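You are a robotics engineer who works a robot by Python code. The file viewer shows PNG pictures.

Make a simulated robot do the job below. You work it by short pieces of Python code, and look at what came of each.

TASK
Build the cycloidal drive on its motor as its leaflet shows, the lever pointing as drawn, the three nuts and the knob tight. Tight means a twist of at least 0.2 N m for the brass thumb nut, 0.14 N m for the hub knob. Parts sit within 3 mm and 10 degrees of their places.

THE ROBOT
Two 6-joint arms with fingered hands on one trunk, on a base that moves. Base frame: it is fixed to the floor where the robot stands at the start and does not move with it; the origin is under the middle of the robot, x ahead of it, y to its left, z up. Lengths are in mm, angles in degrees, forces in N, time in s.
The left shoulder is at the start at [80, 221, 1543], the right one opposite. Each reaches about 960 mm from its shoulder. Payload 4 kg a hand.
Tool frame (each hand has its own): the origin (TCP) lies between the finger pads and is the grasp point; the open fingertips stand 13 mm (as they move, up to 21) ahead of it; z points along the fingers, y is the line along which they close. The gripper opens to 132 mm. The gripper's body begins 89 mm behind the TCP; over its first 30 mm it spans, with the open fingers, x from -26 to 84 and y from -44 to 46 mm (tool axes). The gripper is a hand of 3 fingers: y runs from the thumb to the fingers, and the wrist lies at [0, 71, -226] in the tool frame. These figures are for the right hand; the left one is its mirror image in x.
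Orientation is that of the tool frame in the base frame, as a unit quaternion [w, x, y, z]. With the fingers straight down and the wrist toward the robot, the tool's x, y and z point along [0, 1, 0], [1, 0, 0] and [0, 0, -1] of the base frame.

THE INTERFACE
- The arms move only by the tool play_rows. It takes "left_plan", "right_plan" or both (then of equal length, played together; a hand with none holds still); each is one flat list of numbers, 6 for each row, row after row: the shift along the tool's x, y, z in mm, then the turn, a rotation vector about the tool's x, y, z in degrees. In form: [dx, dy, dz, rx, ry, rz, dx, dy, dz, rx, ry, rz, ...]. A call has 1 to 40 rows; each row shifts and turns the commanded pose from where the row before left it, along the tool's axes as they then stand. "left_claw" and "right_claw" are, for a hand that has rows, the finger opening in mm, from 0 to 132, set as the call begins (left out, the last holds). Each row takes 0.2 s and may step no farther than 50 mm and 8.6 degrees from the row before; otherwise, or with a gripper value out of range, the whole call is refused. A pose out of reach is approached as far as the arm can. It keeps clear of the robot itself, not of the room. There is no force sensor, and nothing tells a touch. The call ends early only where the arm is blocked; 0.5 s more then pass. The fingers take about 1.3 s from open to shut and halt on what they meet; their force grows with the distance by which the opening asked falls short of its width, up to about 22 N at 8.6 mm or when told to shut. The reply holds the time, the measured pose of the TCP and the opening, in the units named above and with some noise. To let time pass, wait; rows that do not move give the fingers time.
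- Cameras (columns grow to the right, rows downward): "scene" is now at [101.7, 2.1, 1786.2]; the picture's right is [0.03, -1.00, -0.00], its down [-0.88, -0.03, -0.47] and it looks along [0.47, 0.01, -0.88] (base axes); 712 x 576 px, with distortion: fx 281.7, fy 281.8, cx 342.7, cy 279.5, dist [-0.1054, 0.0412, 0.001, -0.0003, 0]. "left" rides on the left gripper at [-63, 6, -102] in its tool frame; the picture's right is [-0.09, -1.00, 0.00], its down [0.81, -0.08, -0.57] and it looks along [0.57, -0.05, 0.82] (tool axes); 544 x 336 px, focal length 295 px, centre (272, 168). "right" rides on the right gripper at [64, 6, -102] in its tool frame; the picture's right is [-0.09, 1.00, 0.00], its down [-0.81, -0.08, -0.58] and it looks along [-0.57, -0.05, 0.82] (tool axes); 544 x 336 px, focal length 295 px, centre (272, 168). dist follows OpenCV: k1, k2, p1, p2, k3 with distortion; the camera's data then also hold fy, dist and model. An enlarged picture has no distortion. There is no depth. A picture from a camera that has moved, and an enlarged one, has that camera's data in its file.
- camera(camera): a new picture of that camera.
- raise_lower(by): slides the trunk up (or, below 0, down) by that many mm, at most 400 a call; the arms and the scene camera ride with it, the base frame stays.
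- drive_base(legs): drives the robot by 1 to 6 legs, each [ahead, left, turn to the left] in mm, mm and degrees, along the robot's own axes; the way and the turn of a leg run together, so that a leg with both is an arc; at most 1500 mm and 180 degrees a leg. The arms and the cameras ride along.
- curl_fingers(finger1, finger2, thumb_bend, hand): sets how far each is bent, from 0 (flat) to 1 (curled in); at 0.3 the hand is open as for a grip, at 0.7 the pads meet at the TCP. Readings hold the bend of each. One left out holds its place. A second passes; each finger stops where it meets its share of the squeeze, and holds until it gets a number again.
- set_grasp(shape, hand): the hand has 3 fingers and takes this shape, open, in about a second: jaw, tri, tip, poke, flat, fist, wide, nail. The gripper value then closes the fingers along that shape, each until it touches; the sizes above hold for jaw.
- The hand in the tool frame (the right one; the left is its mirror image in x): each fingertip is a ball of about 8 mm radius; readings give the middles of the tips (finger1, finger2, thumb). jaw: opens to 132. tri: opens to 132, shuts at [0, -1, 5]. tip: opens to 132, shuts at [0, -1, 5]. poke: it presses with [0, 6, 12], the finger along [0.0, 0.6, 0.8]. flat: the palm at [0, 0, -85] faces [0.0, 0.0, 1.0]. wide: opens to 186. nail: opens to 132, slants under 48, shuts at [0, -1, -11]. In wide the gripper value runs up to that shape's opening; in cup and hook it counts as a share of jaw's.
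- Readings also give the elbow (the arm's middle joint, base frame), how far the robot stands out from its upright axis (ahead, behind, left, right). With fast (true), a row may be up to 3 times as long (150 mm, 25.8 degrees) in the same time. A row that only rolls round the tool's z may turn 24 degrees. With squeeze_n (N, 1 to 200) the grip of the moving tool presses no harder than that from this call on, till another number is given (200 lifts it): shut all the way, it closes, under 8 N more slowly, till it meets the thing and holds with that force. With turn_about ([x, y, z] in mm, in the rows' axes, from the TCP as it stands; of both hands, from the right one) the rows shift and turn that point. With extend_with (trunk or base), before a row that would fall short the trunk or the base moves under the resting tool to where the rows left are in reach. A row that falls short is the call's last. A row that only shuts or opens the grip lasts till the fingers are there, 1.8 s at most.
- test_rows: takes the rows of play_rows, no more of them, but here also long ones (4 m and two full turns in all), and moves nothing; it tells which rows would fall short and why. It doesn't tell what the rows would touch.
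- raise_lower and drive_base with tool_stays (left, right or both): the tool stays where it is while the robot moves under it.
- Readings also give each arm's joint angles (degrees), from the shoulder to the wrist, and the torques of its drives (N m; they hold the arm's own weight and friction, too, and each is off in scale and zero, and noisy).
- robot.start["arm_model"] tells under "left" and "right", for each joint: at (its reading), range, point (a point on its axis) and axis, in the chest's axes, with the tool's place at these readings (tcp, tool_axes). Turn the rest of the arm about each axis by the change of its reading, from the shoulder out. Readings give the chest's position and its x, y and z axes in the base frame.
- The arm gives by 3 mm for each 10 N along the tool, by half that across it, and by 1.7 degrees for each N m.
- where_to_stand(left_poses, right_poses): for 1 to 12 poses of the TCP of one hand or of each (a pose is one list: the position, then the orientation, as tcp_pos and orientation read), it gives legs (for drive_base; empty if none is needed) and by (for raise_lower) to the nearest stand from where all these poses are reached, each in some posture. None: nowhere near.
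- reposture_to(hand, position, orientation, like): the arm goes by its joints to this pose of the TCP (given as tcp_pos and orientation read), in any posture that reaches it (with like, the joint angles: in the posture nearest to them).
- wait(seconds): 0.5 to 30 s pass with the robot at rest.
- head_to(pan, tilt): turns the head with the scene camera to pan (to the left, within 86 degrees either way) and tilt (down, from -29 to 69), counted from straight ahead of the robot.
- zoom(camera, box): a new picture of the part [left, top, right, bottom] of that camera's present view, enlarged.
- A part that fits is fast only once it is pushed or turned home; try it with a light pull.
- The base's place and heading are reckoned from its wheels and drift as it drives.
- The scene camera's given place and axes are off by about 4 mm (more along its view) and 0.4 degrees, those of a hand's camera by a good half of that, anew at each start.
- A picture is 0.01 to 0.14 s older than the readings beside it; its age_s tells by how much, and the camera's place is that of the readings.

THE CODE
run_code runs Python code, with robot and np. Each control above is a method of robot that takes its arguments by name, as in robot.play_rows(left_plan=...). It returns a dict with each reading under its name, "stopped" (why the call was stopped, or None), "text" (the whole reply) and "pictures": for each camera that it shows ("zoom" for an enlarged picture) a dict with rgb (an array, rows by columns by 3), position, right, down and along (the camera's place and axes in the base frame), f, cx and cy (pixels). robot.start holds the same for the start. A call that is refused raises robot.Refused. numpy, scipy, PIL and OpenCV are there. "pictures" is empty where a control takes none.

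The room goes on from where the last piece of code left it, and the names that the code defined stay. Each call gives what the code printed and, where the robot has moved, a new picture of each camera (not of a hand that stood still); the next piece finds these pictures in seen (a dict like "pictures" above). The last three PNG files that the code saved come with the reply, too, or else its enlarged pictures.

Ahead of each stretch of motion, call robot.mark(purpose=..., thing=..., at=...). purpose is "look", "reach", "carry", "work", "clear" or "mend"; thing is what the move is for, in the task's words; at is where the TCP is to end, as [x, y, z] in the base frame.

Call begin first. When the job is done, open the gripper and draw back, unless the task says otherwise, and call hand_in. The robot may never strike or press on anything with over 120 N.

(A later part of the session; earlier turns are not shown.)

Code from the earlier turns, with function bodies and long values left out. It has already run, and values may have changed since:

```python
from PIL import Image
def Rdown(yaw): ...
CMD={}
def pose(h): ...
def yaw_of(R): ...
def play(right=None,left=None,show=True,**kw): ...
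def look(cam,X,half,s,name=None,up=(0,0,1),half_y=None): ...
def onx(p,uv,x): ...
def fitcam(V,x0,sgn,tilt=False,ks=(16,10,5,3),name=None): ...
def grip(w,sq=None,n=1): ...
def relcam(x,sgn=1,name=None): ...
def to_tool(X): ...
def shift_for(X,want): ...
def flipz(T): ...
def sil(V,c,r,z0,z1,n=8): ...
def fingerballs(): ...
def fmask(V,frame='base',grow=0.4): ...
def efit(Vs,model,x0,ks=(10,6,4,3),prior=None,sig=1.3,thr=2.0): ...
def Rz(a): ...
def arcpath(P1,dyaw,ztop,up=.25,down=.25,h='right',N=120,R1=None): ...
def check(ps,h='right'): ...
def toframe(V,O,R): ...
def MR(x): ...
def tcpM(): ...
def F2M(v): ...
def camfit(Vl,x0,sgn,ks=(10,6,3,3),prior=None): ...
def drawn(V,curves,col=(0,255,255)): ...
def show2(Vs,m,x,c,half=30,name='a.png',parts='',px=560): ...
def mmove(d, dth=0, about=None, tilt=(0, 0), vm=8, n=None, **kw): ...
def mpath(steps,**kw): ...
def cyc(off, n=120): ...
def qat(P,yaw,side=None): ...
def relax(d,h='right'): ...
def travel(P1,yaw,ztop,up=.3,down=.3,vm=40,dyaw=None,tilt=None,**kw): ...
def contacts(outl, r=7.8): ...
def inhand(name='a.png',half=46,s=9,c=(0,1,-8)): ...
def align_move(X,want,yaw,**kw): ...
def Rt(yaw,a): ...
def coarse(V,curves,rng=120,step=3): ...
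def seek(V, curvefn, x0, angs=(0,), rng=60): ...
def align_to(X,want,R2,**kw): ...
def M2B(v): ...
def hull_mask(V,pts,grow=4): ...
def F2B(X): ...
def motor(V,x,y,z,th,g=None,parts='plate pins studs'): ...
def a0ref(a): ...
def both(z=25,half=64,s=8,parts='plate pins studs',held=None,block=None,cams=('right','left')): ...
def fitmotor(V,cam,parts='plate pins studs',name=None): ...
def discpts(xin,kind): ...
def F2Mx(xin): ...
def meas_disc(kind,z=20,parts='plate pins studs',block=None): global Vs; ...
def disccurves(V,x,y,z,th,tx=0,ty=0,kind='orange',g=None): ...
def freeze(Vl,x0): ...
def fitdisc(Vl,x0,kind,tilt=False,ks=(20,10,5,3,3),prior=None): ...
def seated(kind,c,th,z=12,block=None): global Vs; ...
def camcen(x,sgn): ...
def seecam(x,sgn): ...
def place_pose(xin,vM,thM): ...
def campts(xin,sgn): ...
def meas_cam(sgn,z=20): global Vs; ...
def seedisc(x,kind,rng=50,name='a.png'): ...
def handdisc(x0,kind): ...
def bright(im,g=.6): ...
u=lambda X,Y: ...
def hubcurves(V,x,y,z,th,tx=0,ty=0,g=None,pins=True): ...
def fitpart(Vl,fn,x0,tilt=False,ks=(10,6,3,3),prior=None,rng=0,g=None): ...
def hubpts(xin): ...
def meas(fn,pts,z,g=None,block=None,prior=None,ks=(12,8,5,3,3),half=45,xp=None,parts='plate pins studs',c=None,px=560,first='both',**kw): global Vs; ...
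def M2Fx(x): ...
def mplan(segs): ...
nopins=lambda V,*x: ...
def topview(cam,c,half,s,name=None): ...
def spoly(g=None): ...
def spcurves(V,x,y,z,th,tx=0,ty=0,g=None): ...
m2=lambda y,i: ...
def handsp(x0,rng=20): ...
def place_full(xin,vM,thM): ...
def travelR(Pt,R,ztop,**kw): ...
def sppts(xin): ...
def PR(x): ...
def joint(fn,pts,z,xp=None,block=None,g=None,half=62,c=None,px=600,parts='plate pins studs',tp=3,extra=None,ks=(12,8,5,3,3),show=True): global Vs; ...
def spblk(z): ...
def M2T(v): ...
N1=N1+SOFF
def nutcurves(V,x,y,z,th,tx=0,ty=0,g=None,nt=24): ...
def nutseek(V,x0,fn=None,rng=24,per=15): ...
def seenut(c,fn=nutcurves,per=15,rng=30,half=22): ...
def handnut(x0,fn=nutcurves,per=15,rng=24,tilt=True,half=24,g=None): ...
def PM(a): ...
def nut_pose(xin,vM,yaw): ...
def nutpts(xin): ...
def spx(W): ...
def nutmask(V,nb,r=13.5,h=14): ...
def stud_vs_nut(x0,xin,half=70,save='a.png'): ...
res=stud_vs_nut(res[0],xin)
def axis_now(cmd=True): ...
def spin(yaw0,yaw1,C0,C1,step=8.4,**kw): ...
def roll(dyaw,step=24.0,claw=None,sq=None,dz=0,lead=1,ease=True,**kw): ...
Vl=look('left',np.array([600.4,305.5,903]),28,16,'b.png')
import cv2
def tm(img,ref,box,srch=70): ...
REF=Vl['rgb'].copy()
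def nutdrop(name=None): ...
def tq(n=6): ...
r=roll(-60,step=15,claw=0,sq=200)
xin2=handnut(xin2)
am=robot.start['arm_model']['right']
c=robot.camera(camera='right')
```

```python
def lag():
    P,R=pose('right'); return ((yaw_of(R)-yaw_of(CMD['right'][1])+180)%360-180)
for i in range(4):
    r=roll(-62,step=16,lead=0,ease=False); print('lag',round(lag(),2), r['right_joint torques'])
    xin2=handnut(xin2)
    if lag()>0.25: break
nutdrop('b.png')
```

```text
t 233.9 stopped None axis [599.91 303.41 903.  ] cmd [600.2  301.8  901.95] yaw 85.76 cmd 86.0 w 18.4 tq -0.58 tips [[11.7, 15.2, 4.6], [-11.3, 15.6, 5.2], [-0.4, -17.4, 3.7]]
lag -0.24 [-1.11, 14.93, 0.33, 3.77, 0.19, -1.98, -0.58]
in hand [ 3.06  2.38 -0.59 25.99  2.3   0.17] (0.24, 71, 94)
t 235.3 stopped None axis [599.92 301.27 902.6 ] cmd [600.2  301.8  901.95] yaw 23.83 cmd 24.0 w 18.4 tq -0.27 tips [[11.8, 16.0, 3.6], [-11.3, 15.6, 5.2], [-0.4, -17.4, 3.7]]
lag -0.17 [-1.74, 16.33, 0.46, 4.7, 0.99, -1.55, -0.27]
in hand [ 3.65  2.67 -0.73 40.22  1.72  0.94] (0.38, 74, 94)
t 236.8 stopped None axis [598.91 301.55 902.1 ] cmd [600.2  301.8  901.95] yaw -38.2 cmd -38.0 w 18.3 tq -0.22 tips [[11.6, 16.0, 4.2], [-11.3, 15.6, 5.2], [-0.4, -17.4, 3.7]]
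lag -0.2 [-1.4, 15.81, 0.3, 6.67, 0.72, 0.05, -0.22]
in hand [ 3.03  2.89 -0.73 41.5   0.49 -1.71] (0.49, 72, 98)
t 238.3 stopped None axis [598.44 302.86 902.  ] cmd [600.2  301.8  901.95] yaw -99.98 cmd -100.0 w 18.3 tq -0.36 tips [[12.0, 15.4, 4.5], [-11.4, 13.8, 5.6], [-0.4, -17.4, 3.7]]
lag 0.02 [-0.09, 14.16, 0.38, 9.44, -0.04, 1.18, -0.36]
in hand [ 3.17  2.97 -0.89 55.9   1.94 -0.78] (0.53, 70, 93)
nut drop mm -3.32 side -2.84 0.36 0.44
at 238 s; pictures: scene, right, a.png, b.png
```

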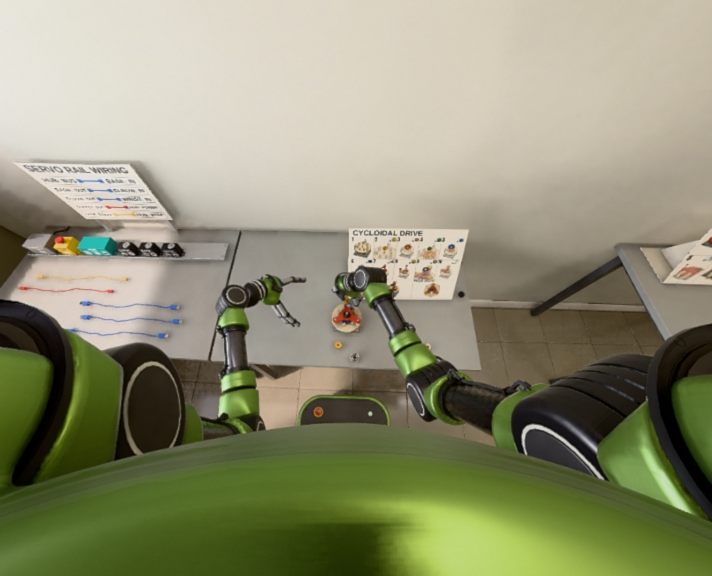

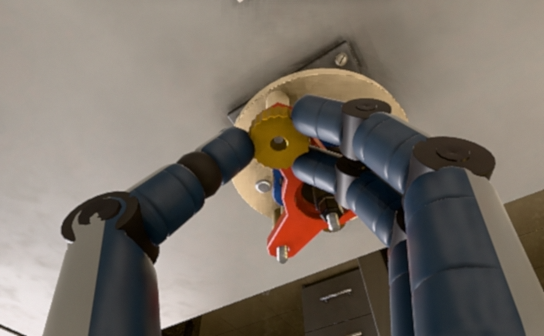

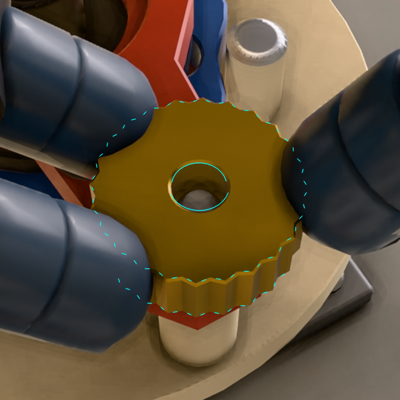

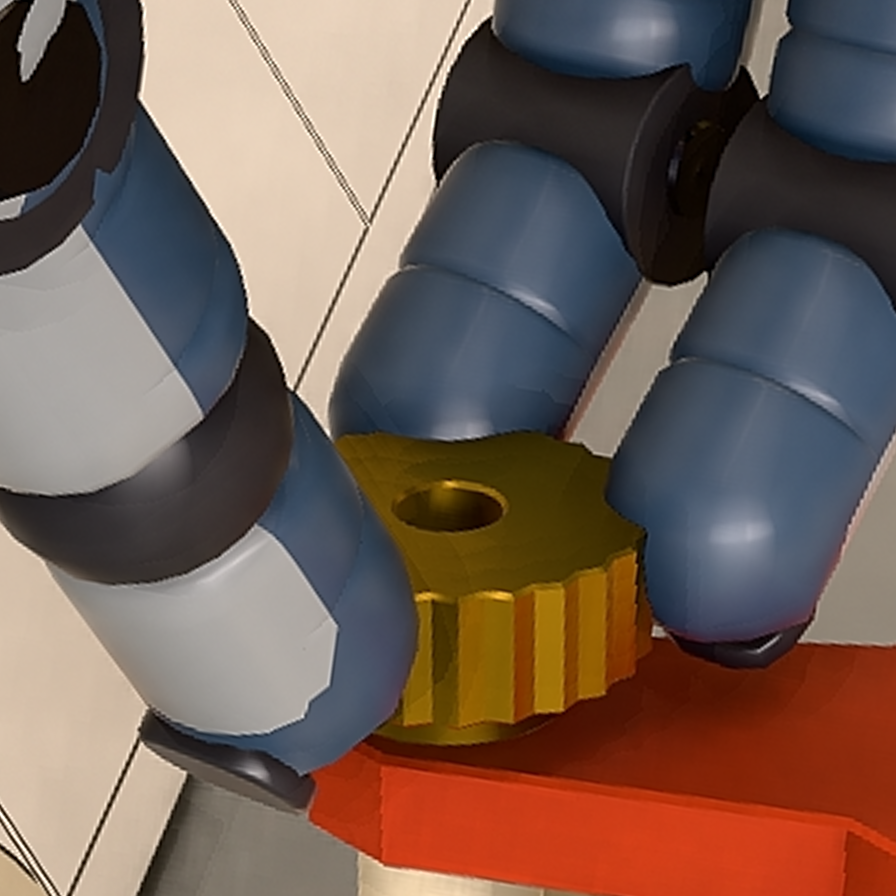

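```python
print(r['text'])
V=look('left',np.array([600.4,305.5,903]),28,16,'b.png'); print(V['position'],Vl['position'],V['along'],Vl['along'])
```

```text
t: 238.3
left_tcp_pos: [506.5, 441.0, 991.5]
left_orientation: [0.149, 0.717, -0.617, 0.288]
left_width: 131.9
left_shape: jaw
left_bend: [0.3, 0.3, 0.3]
left_fingertips: [[-11.7, 74.3, 4.8], [13.2, 73.7, 4.6], [0.2, -75.6, 4.1]]
left_joint angles: [16.5, -11.2, 0.0, 99.3, 54.8, -59.5, 152.1]
left_joint torques: [-0.23, 6.23, -0.27, 8.23, 0.53, 0.32, 0.09]
left_elbow: [101.8, 364.8, 1208.6]
right_tcp_pos: [599.2, 304.3, 902.0]
right_orientation: [0.0, 0.996, -0.087, 0.0]
right_width: 18.3
right_shape: jaw
right_bend: [0.66, 0.67, 0.64]
right_fingertips: [[12.0, 15.4, 4.5], [-11.4, 13.8, 5.6], [-0.4, -17.4, 3.7]]
right_joint angles: [-22.5, 8.0, 0.0, 73.1, 31.5, -52.7, 126.8]
right_joint torques: [-0.09, 14.16, 0.38, 9.44, -0.04, 1.18, -0.36]
right_elbow: [332.5, 20.0, 1220.5]
right joints allow a turn about the tool's z of: [30.0, -320.0]
trunk travel left (down, up): [-838.0, 2.0]
robot x, y, heading: [120.8, 150.5, 17.2]
stands out: [585.0, 290.0, 375.0, 314.0]
chest position: [121.8, 151.5, 1584.8]
chest axes: [[0.9549, 0.2968, -0.0017], [-0.2968, 0.9549, -0.0003], [0.0015, 0.0008, 1.0]]
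head pan, tilt: [1.7, 62.0]
[ 472.5  549.2 1032.2] [ 473.1  548.7 1033.8] [ 0.42 -0.8  -0.42] [ 0.42 -0.8  -0.43]
at 238 s; pictures: b.png
```

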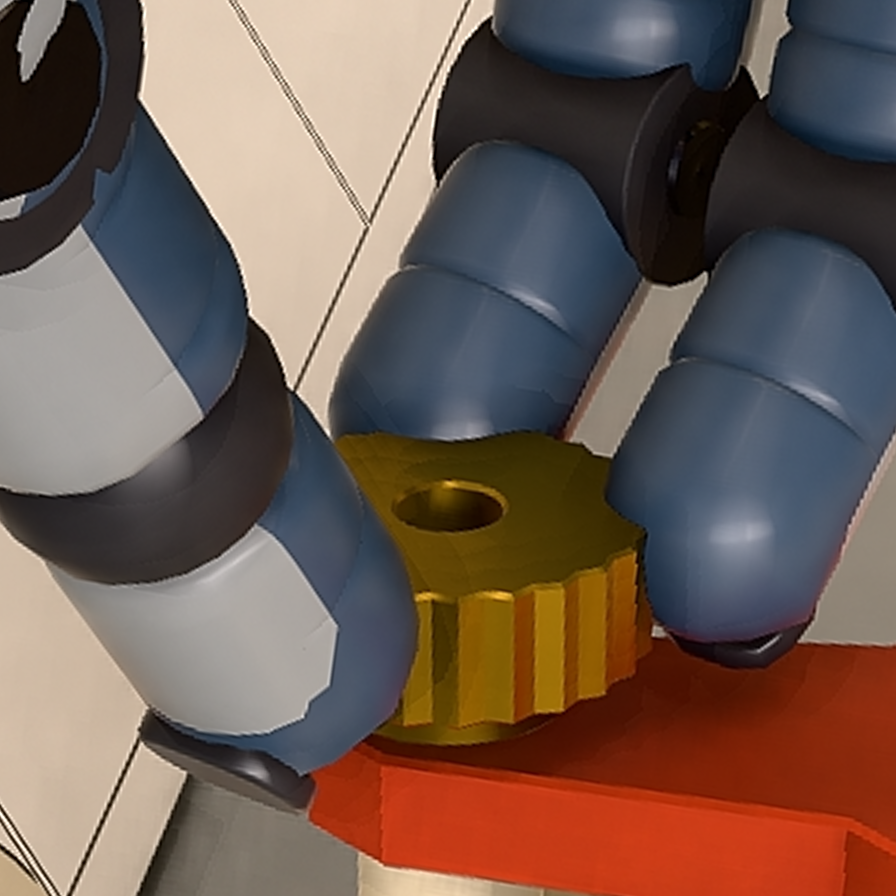

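```python
def nutdrop(name=None):
    V=look('left',np.array([600.4,305.5,903]),28,16,name)
    a,qa=tm(V['rgb'],REF,(380,395,515,465),120); b,qb=tm(V['rgb'],REF,(345,715,470,830),60)
    d=a-b; print('nut drop mm',round(d[1]/14,2),'side',round(d[0]/16,2),round(qa,2),round(qb,2)); return d[1]/14
nutdrop()
r=roll(308,claw=29,sq=200,dz=0.6)
nutdrop('b.png')
xin2=handnut(xin2)
res=stud_vs_nut(res[0],xin2,save='c.png')
```

```text
nut drop mm 2.5 side -0.17 0.77 0.96
t 242.7 stopped None axis [597.9  302.61 904.1 ] cmd [600.2  301.8  902.55] yaw -151.85 cmd -152.0 w 29.3 tq -0.18 tips [[11.6, 22.1, 5.3], [-12.0, 22.1, 5.3], [-0.1, -23.8, 3.9]]
nut drop mm 2.46 side -0.13 0.99 0.98
in hand [ 1.24  1.68 -2.35 62.63  0.79 -1.32] (0.55, 120, 152)
(0.24, 78, 88)
spider [ 552.64  284.61  885.79 -102.64   -0.17    0.  ] stud-nut [-1.32  0.3 ] nut top over spider 14.937851955665906
at 243 s; pictures: scene, right, b.png, a.png, c.png
```

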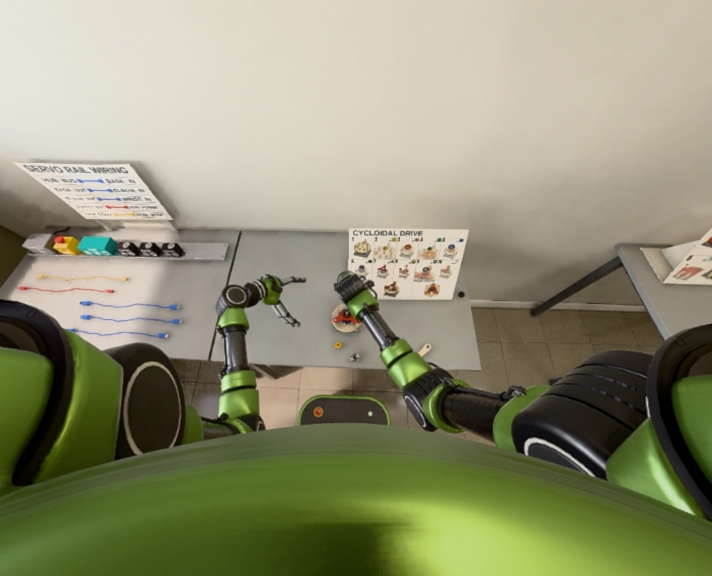

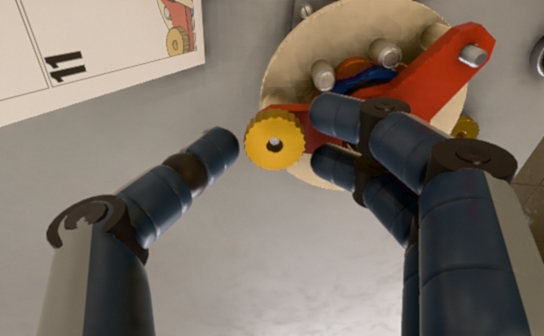

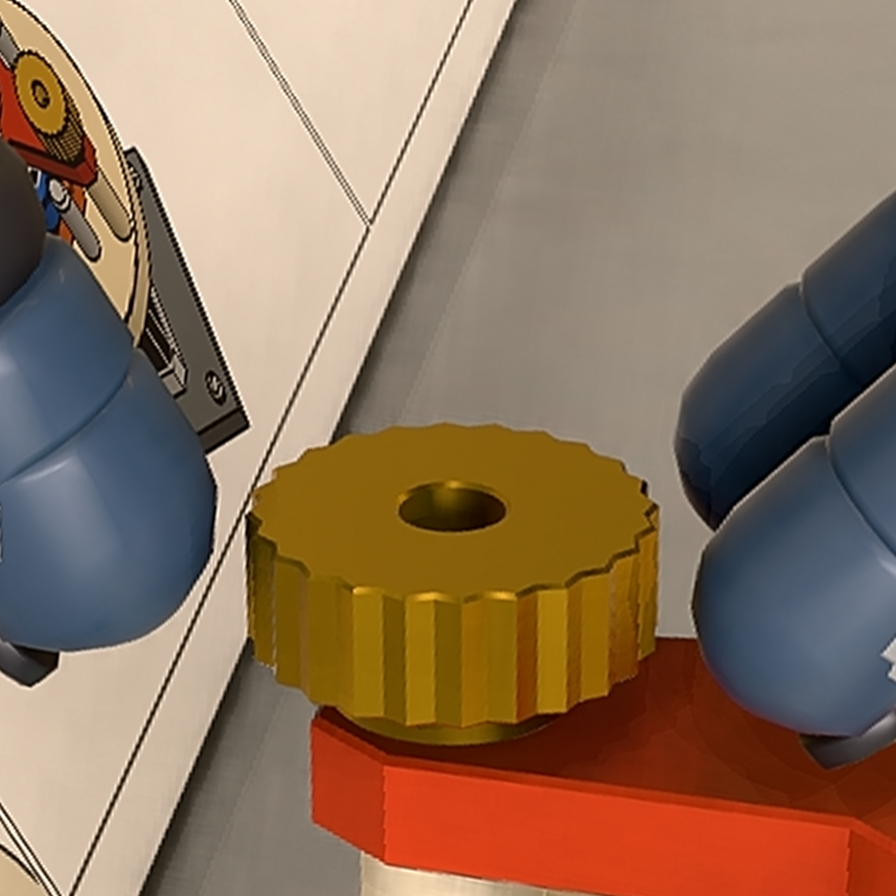

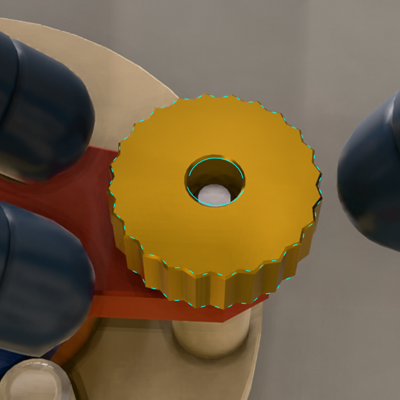

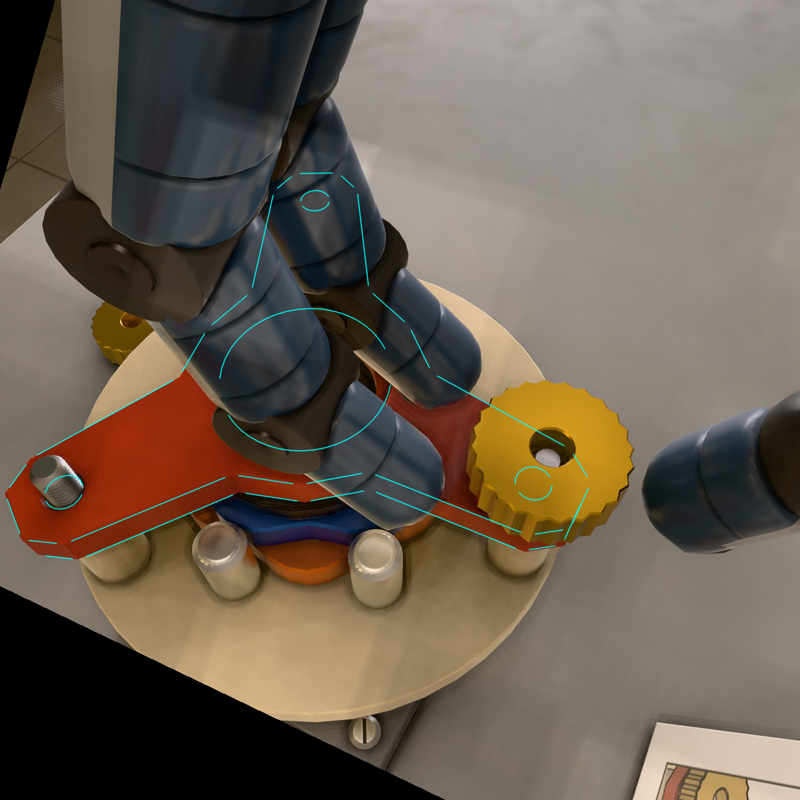

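```python
def tighten(first=True,dz=0,step=52.5,nmax=6,x0=None):
    global xin2
    out=[]
    for i in range(nmax):
        if i==0 and first: r=roll(-step,step=14,claw=0,sq=200,dz=dz,ease=False)
        else: r=roll(-step,step=14,lead=0,ease=False)
        xin2=handnut(xin2); out.append((round(lag(),2),round(xin2[3]%15,1)))
        print('   lag/phase',out[-1])
        if lag()>0.25: break
        if i>0 and abs((out[-1][1]-out[-2][1]+7.5)%15-7.5)>2.5: break
    return out
o=tighten(dz=-0.9)
```

```text
t 245.0 stopped None axis [598.6  303.71 902.29] cmd [600.2  301.8  901.65] yaw 155.09 cmd 155.5 w 18.2 tq -0.24 tips [[11.5, 14.1, 5.0], [-11.4, 15.6, 5.6], [-0.3, -17.7, 3.4]]
in hand [ 1.81  1.62 -2.05 63.33 -0.72 -0.47] (0.28, 88, 93)
   lag/phase (np.float64(-0.41), np.float64(3.3))
t 246.3 stopped None axis [599.64 304.22 902.09] cmd [600.2  301.8  901.65] yaw 102.86 cmd 103.0 w 18.8 tq -0.07 tips [[11.5, 14.1, 5.0], [-11.4, 15.6, 5.6], [-0.3, -17.7, 3.4]]
in hand [ 2.1   1.79 -1.57 63.35  1.73 -1.38] (0.51, 68, 91)
   lag/phase (np.float64(-0.14), np.float64(3.4))
t 247.8 stopped None axis [600.37 302.48 903.4 ] cmd [600.2  301.8  901.65] yaw 50.48 cmd 50.5 w 18.9 tq -0.19 tips [[11.5, 14.1, 5.0], [-11.4, 15.6, 5.6], [-0.3, -17.7, 3.4]]
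in hand [ 2.57  1.62 -1.96 64.59  1.46  1.22] (0.3, 69, 92)
   lag/phase (np.float64(-0.02), np.float64(4.6))
t 249.3 stopped None axis [599.53 303.35 902.9 ] cmd [600.2  301.8  901.65] yaw -1.78 cmd -2.0 w 17.4 tq 0.36 tips [[11.5, 14.1, 5.0], [-11.4, 15.6, 5.6], [-0.3, -17.7, 3.4]]
in hand [ 2.67  1.87 -2.37 74.25 -0.26 -0.25] (0.45, 79, 92)
   lag/phase (np.float64(0.22), np.float64(14.3))
at 249 s; pictures: scene, right, a.png
```

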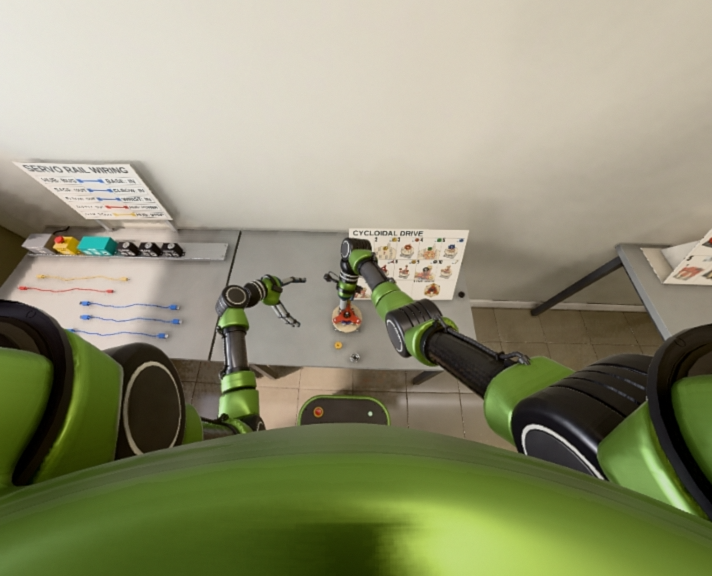

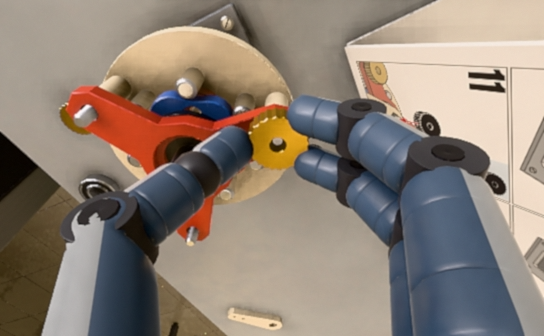

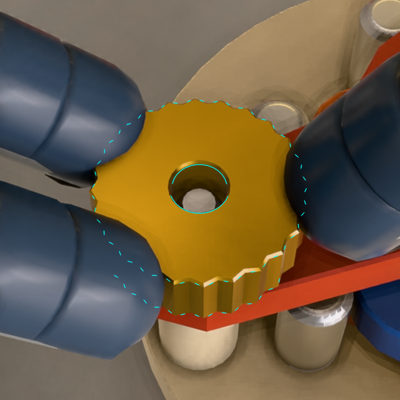

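```python
print(r['right_joint torques'])
for i in range(2):
    r=roll(-10,step=5,lead=0,ease=False); xin2=handnut(xin2); print('   lag/phase',round(lag(),2),round(xin2[3]%15,1), r['right_joint torques'])
nutdrop('b.png')
```

```text
[-0.18, 10.4, 0.39, 7.08, -0.25, 0.48, -0.18]
t 250.2 stopped None axis [600.92 303.79 903.1 ] cmd [600.2  301.8  901.65] yaw -11.77 cmd -12.0 w 16.5 tq 0.67 tips [[11.6, 11.4, 3.6], [-12.4, 15.5, 5.3], [-0.3, -17.7, 3.4]]
in hand [ 2.37 -0.01 -2.66 84.66 -0.71  0.05] (0.48, 73, 84)
   lag/phase 0.23 9.7 [-0.38, 11.35, 0.23, 3.5, 0.25, -1.97, 0.67]
t 251.2 stopped None axis [600.86 304.07 902.91] cmd [600.2  301.8  901.65] yaw -21.44 cmd -22.0 w 16.6 tq 0.89 tips [[11.8, 10.8, 3.9], [-12.4, 15.5, 5.3], [0.7, -17.0, 2.9]]
in hand [ 2.74 -0.35 -2.45 87.89 -0.65 -0.01] (0.59, 74, 82)
   lag/phase 0.56 12.9 [-0.54, 9.69, 0.26, 2.94, 0.47, -2.21, 0.89]
nut drop mm 2.76 side -0.08 0.69 0.98
at 251 s; pictures: scene, right, a.png, b.png
```

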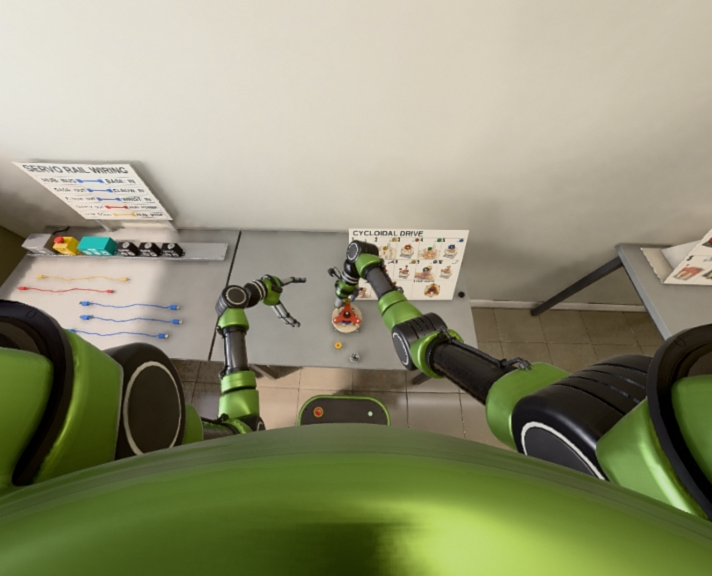

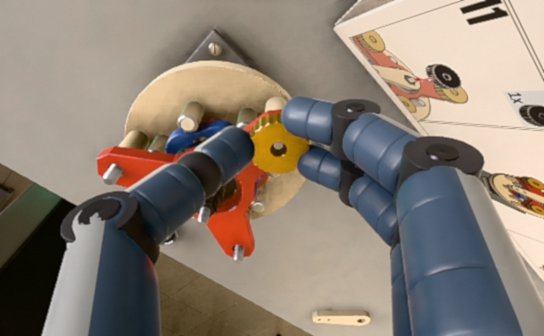

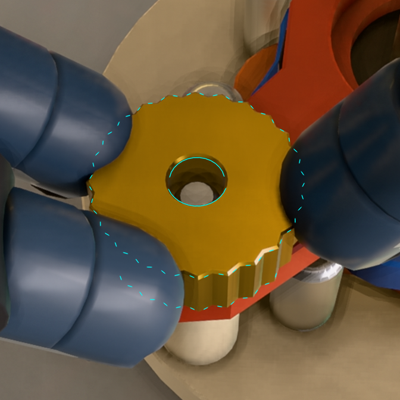

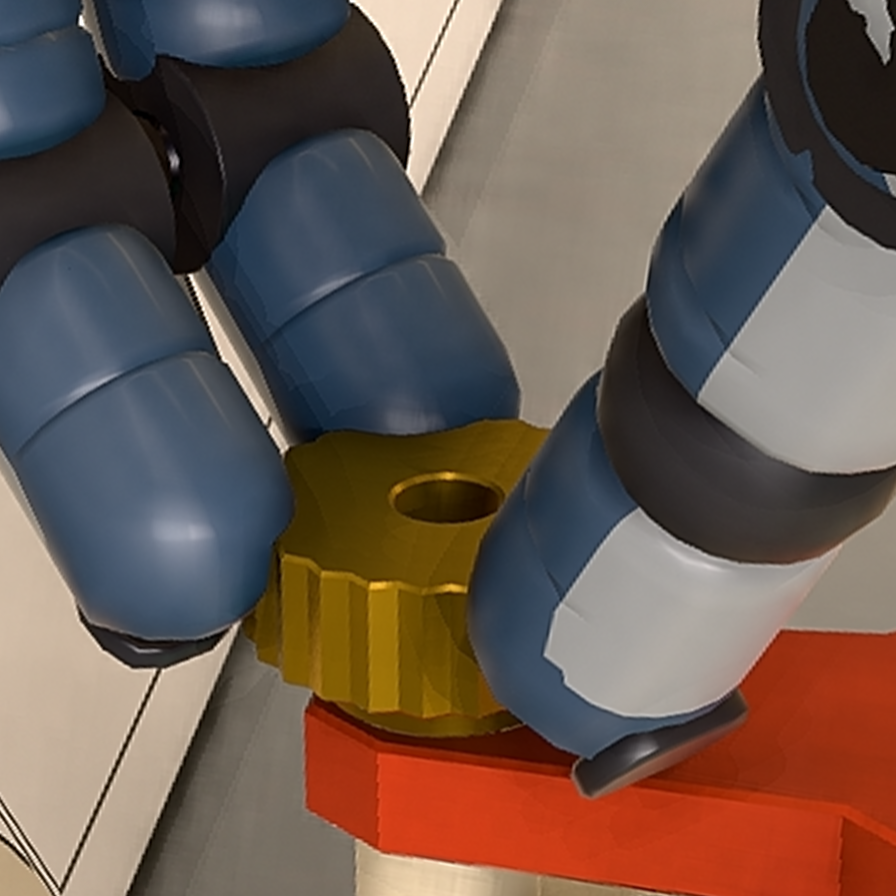

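```python
for i in range(2):
    r=roll(-10,step=5,lead=0,ease=False); xin2=handnut(xin2); print('   lag/phase',round(lag(),2),round(xin2[3]%15,1),'abs phase',round((xin2[3]+yaw_of(pose('right')[1]))%15,1), r['right_joint torques'])
nutdrop('b.png')
```

```text
t 252.1 stopped None axis [602.16 305.96 902.71] cmd [600.2  301.8  901.65] yaw -31.59 cmd -32.0 w 16.8 tq 1.14 tips [[12.1, 10.7, 4.3], [-11.5, 17.2, 6.3], [0.7, -17.0, 2.9]]
in hand [ 2.88 -1.47 -2.21 96.42 -0.35 -0.57] (0.33, 67, 86)
   lag/phase 0.41 6.4 abs phase 4.8 [-1.42, 7.79, 0.42, 2.62, 0.34, -2.66, 1.14]
t 253.2 stopped None axis [604.53 305.3  903.01] cmd [600.2  301.8  901.65] yaw -41.48 cmd -42.0 w 16.7 tq 1.35 tips [[12.1, 6.6, 3.1], [-11.5, 17.2, 6.3], [0.7, -17.0, 2.9]]
in hand [  2.7   -2.88  -2.85 106.75  -0.06  -0.62] (0.47, 63, 75)
   lag/phase 0.52 1.7 abs phase 5.3 [-1.41, 6.46, 0.32, 2.02, 0.63, -2.96, 1.35]
nut drop mm 4.58 side 7.36 0.34 0.58
at 253 s; pictures: scene, right, a.png, b.png
```

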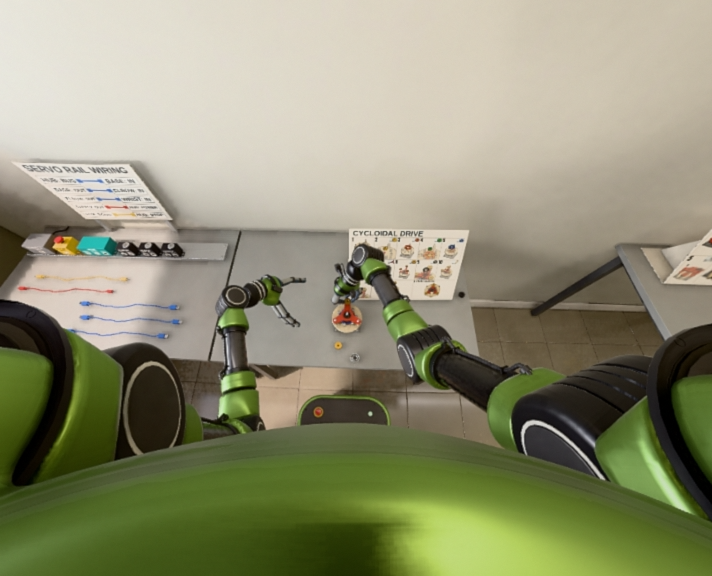

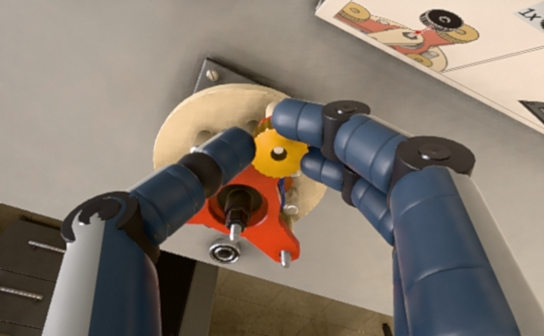

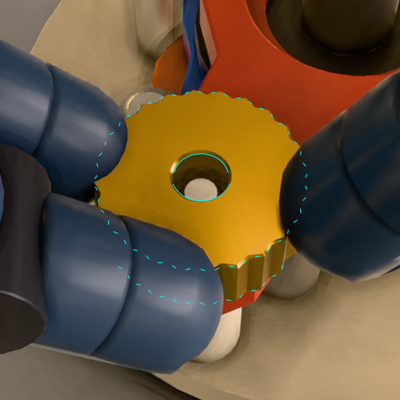

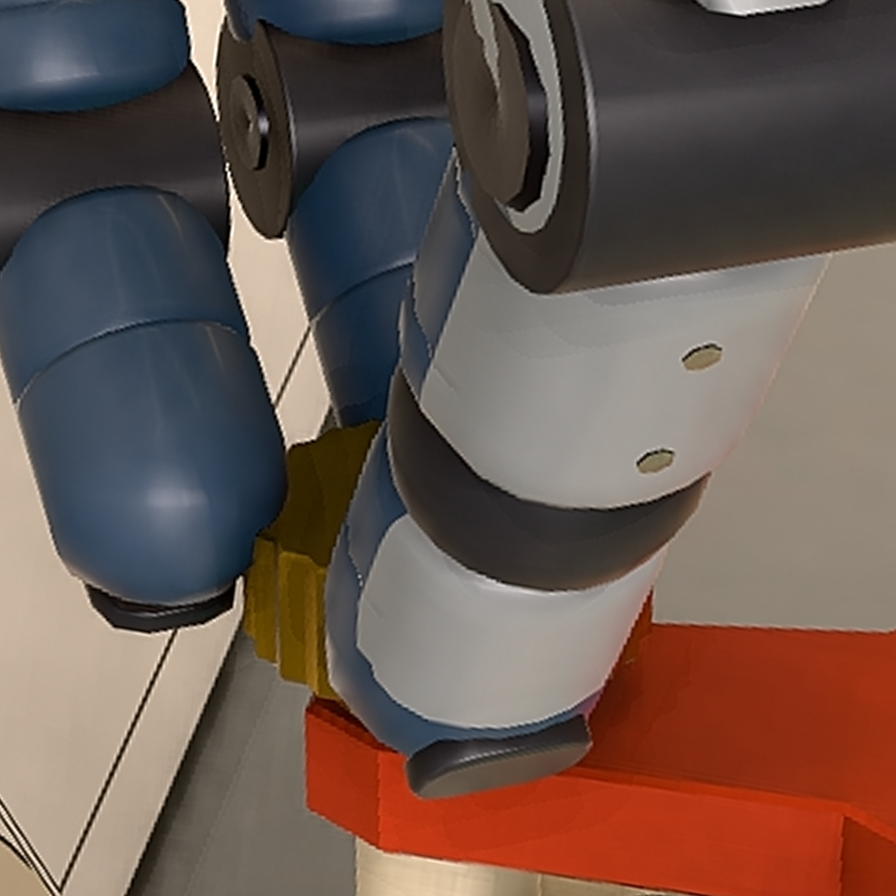

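```python
Pb,Rb=pose('right')
Vb=look('right',np.array([570,280,887.]),70,8)
robot.mark(purpose='clear',thing='brass thumb nut',at=[600,302,903])
r=grip(38,200)
Pa,Ra=pose('right'); print('spring back',Pa-Pb, yaw_of(Ra)-yaw_of(Rb), r['right_joint torques'])
xin2=handnut(np.r_[2.8,2,-2,xin2[3:]]); print('abs phase',(xin2[3]+yaw_of(Ra))%15)
Va=look('right',np.array([570,280,887.]),70,8)
nutdrop('b.png')
for yaw in (93,):
    print(qat([457.7,287.2,815],yaw))
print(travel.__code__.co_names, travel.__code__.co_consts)
```

```text
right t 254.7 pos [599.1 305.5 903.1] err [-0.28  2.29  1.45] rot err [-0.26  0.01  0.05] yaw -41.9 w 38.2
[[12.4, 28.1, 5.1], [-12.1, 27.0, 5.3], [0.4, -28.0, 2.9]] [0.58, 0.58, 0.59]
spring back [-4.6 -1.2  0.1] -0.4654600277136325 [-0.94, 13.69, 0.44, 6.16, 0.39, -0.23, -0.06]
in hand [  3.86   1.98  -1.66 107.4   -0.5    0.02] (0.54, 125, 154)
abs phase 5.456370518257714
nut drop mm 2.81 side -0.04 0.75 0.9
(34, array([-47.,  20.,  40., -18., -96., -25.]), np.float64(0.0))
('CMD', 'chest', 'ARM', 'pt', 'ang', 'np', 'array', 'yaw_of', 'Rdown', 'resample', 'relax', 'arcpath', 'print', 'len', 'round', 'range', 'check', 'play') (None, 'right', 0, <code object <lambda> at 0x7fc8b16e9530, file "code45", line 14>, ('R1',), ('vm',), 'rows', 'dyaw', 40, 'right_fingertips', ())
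at 255 s; pictures: scene, right, a.png, b.png
```

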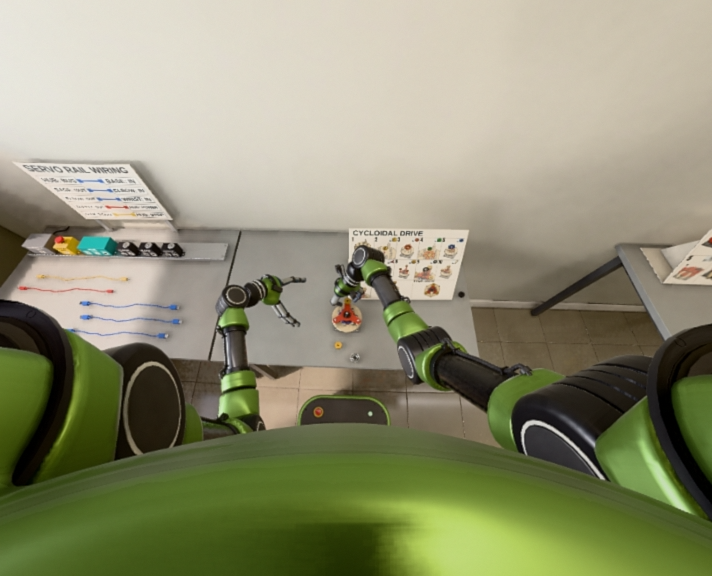

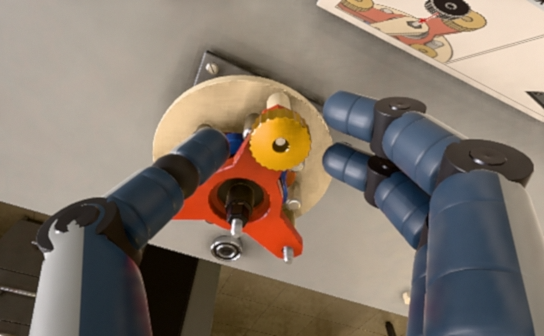

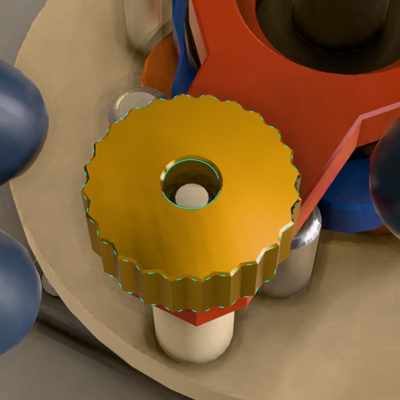

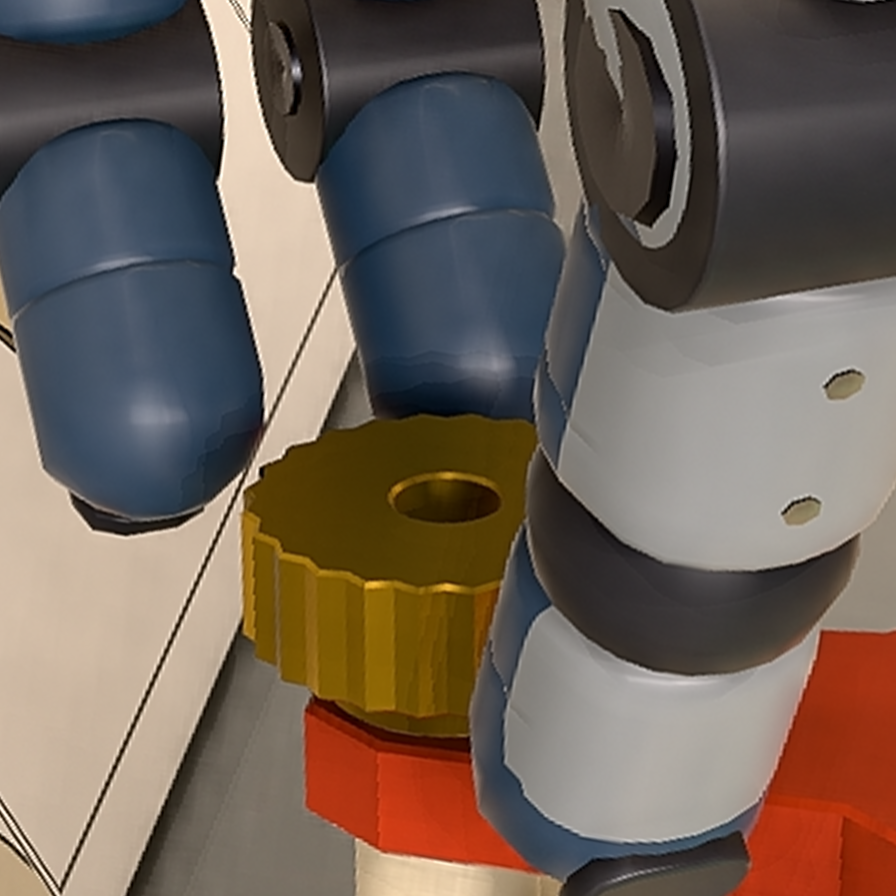

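```python
def relrot(Vb,Va,Pb,Rb,Pa,Ra,save='a.png'):
    """true change of hand rotation between two right-camera views, by tracked points on the static scene"""
    g0=cv2.cvtColor(Vb['rgb'],cv2.COLOR_RGB2GRAY); g1=cv2.cvtColor(Va['rgb'],cv2.COLOR_RGB2GRAY)
    bad=lambda V:((V['rgb'][...,2].astype(int)>=V['rgb'][...,0].astype(int)+4)|(V['rgb'].sum(2)<25))
    m=(~(cv2.dilate((bad(Vb)|bad(Va)).astype(np.uint8),np.ones((41,41)))>0)).astype(np.uint8)
    p0=cv2.goodFeaturesToTrack(g0,400,0.01,10,mask=m,blockSize=7)
    p1,st,er=cv2.calcOpticalFlowPyrLK(g0,g1,p0,None,winSize=(31,31),maxLevel=4)
    p2,st2,_=cv2.calcOpticalFlowPyrLK(g1,g0,p1,None,winSize=(31,31),maxLevel=4)
    ok=(st[:,0]>0)&(np.linalg.norm(p2-p0,axis=2)[:,0]<0.3)
    p0=p0[ok,0];p1=p1[ok,0]
    im=Vb['rgb'].copy()
    for a,b in zip(p0,p1): cv2.circle(im,tuple(int(v) for v in a),4,(0,255,0),1); cv2.line(im,tuple(int(v) for v in a),tuple(int(v) for v in b),(0,255,255),1)
    Image.fromarray(im).resize((800,800)).save(save)
    return p0,p1
from PIL import Image
p0,p1=relrot(Vb,Va,Pb,Rb,Pa,Ra); print(len(p0))
for V,R in ((Vb,Rb),(Va,Ra)):
    V=dict(V); V['mask']=cv2.dilate((V['rgb'][...,2].astype(int)>=V['rgb'][...,0].astype(int)+4).astype(np.uint8),np.ones((9,9)))>0
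    V['mask']|=nutmask(V,np.array([599,299,901.]),r=15)
    o=fitpart([V],spcurves,np.array([554,285,887,-103,0,0.]),tilt=True,ks=(24,14,8,5,3,3),prior=(9,9,9,9,0.3,0.3))
    print(o[0],o[1],'true yaw rel spider',yaw_of(R)-o[0][3])
```

```text
66
[ 555.74  287.28  885.88 -103.02   -0.11   -0.32] (0.28, 109, 139) true yaw rel spider 61.53951715340541
[ 554.79  285.51  883.48 -102.76   -0.21    0.64] (0.35, 95, 155) true yaw rel spider 60.80847511683076
at 255 s; pictures: a.png
```

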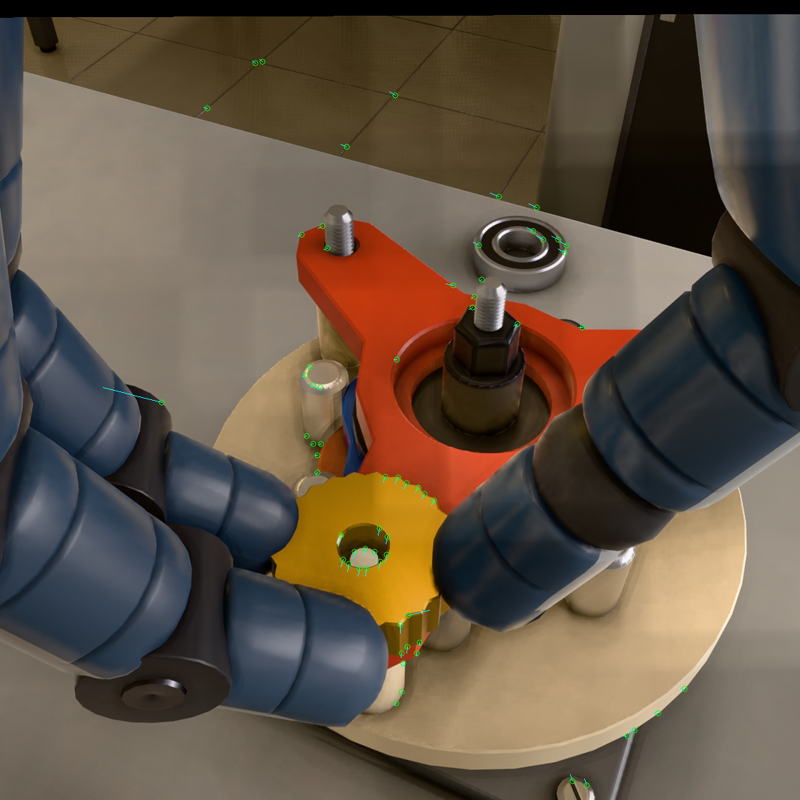

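```python
from scipy.spatial.transform import Rotation as Rot
def jac(q,chest_axes=None):
    am=robot.start['arm_model']['right']; T=np.eye(4); out=[]
    for i in range(7):
        a=np.array(am['axis'][i],float); p=np.array(am['point'][i],float)
        if np.linalg.norm(a)<0.5: continue
        aw=T[:3,:3]@a; pw=T[:3,:3]@p+T[:3,3]; out.append((aw,pw))
        Ri=Rot.from_rotvec(np.radians(q[i]-am['at'][i])*a/np.linalg.norm(a)).as_matrix()
        Ti=np.eye(4);Ti[:3,:3]=Ri;Ti[:3,3]=p-Ri@p; T=T@Ti
    tcp=T[:3,:3]@np.array(am['tcp'])+T[:3,3]; Rt_=T[:3,:3]@np.array(am['tool_axes']).T
    return out,tcp,Rt_
def wrench(q,dt,pt=(0,0,0)):
    out,tcp,Rt_=jac(q); c=tcp+Rt_@np.array(pt,float)
    J=np.array([np.r_[Rt_.T@np.cross(a,(c-p)/1000),Rt_.T@a] for a,p in out])
    return J
q=r['right_joint angles']
dt=np.array([-1.41,6.46,2.02,0.63,-2.96,1.35])-np.array([-0.94,13.69,6.16,0.39,-0.23,-0.06])
J=wrench(q,dt,(-4.5,1.2,5)); print(np.round(J,3)); print(np.linalg.solve(J,dt))
# forces and twist only, weighted by likely friction
W=1/np.array([1.0,1.0,0.7,0.3,0.3,0.15]); A=J[:,[0,1,2,5]]*W[:,None]
s=np.linalg.lstsq(A,dt*W,rcond=None)[0]; print(s, np.sqrt(np.diag(np.linalg.inv(A.T@A))), J[:,[0,1,2,5]]@s-dt)
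```

```text
[[-0.02  0.47  0.    0.   -0.    1.  ]
 [ 0.67  0.13 -0.47 -0.19  0.98  0.  ]
 [ 0.34  0.07 -0.31 -0.19  0.98  0.  ]
 [ 0.06 -0.22 -0.07  0.96  0.18  0.23]
 [ 0.21  0.06  0.02 -0.29  0.73  0.62]
 [-0.1  -0.   -0.   -0.   -0.64  0.77]]
[-8.79 -1.49  0.35  0.61 -0.85  0.03]
[-12.41  -3.03  -2.27   0.29] [1.05 1.14 1.9  0.19] [-0.4  -0.45  0.43 -0.07  0.03  0.01]
at 255 s; pictures: none, as the robot has not moved
```

```python
yaw=93; Pn=np.array([457.7,287.2,846.])-Rdown(yaw)@np.array([1.1,3.05,0])
print(N1,Pn)
robot.mark(purpose='reach',thing='brass thumb nut',at=[float(Pn[0]),float(Pn[1]),815])
r=travel(Pn,yaw,945,right_claw=40)
c=seenut(np.array([457.7,287.2,814.4])); print(c)
```

```text
[457.68 287.23 814.  ] [458.96 284.21 846.  ]
tilt up to 16.8
rows 23 dyaw 135
right t 259.8 pos [456.  285.4 846.8] err [-2.96  1.19  0.8 ] rot err [-0.11 -0.23  0.09] yaw 93.1 w 39.7
[[12.4, 28.1, 5.1], [-12.0, 28.5, 5.3], [0.0, -28.6, 5.0]]
[454.46 287.6  815.04  -1.28] (0.7, 136, 154) [ 2.41  4.8  31.45]
[454.46 287.6  815.04  -1.28]
at 260 s; pictures: scene, right, a.png
```

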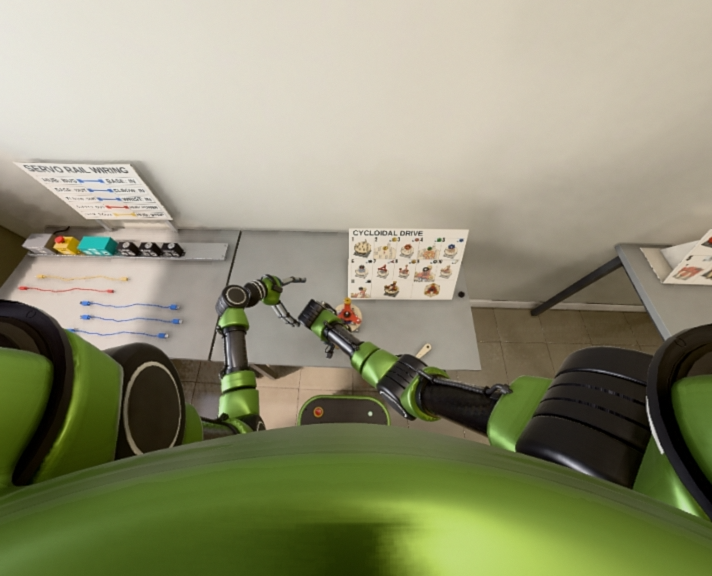

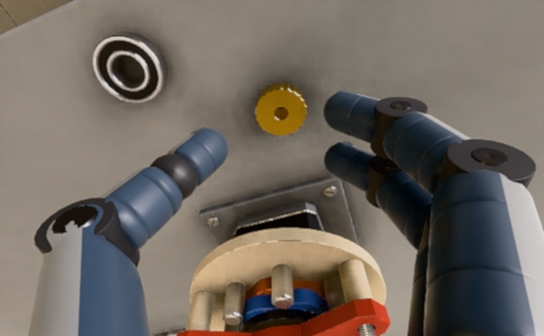

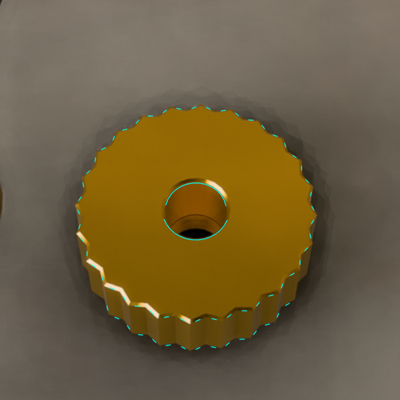

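```python
VBE=look('right',np.array([433,217,806.]),26,14)
dP=shift_for(np.array([454.46,287.6,814.7]),np.array([1.3,3.05,1.1])); print(dP)
P,R=CMD['right']
ps=[(P+dP*np.array([1,1,0.4]),R),(P+dP*np.array([1,1,0.75]),R),(P+dP*np.array([1,1,0.93]),R),(P+dP,R)]
r=play(right=ps)
xin=handnut(np.array([3.05,1.3,-1.1,0,0,0.]))
```

```text
[ -1.16   1.69 -30.69]
right t 260.9 pos [456.3 286.4 815.7] err [-1.5   0.5   0.39] rot err [ 0.01 -0.23 -0.02] yaw 93.0 w 39.7
in hand [ 4.26  2.15 -1.31 10.94 -0.46 -0.04] (0.52, 135, 154)
at 261 s; pictures: scene, right, a.png
```

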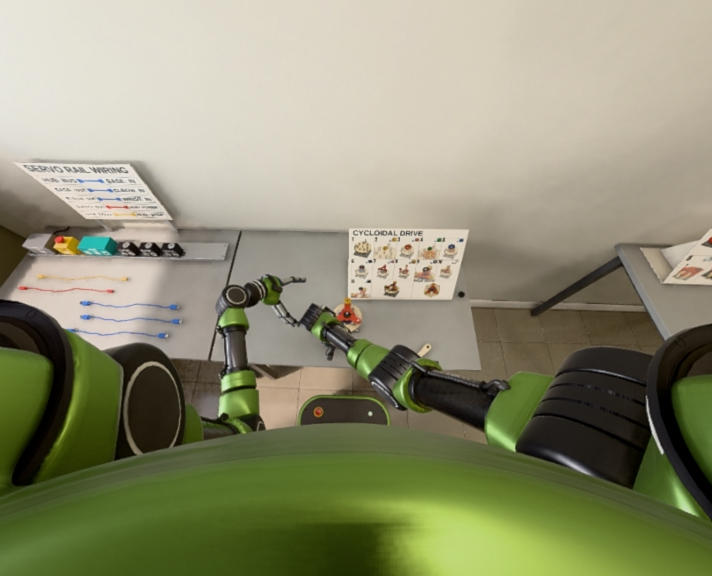

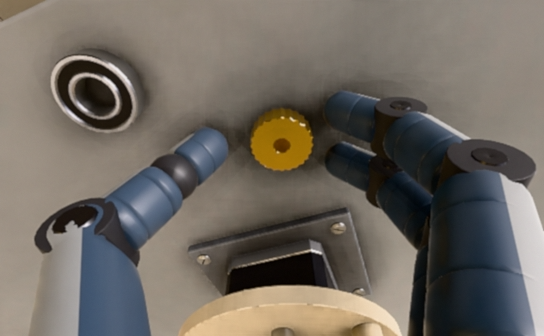

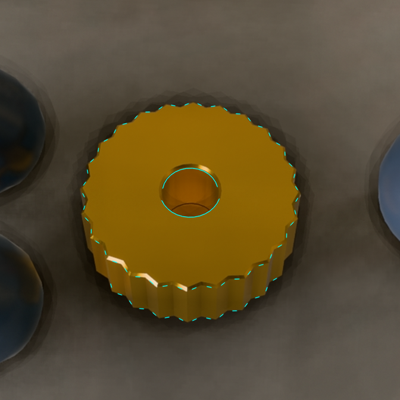

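```python
VBE2=look('right',np.array([433,217,806.]),26,14)
r=grip(0,8); robot.wait(seconds=0.5)
P,R=CMD['right']
robot.mark(purpose='carry',thing='brass thumb nut',at=[521,320,908])
r=play(right=[(P+[0,0,2],R),(P+[0,0,9],R)])
xin=handnut(np.array([3.05,1.3,-1.1,0,0,0.]))
```

```text
right t 262.5 pos [456.3 286.2 815.5] err [-1.5   0.3   0.19] rot err [-0.11 -0.23 -0.02] yaw 93.0 w 19.4
[[12.0, 18.1, 5.4], [-12.1, 18.0, 4.4], [-0.3, -15.1, 2.8]] [0.64, 0.64, 0.65]
right t 263.9 pos [456.2 285.  824. ] err [-1.6  -0.9  -0.31] rot err [-0.11 -0.23  0.09] yaw 93.1 w 18.8
in hand [ 4.38  1.95 -0.49 11.77  2.74  0.97] (0.27, 75, 100)
at 264 s; pictures: scene, right, a.png
```

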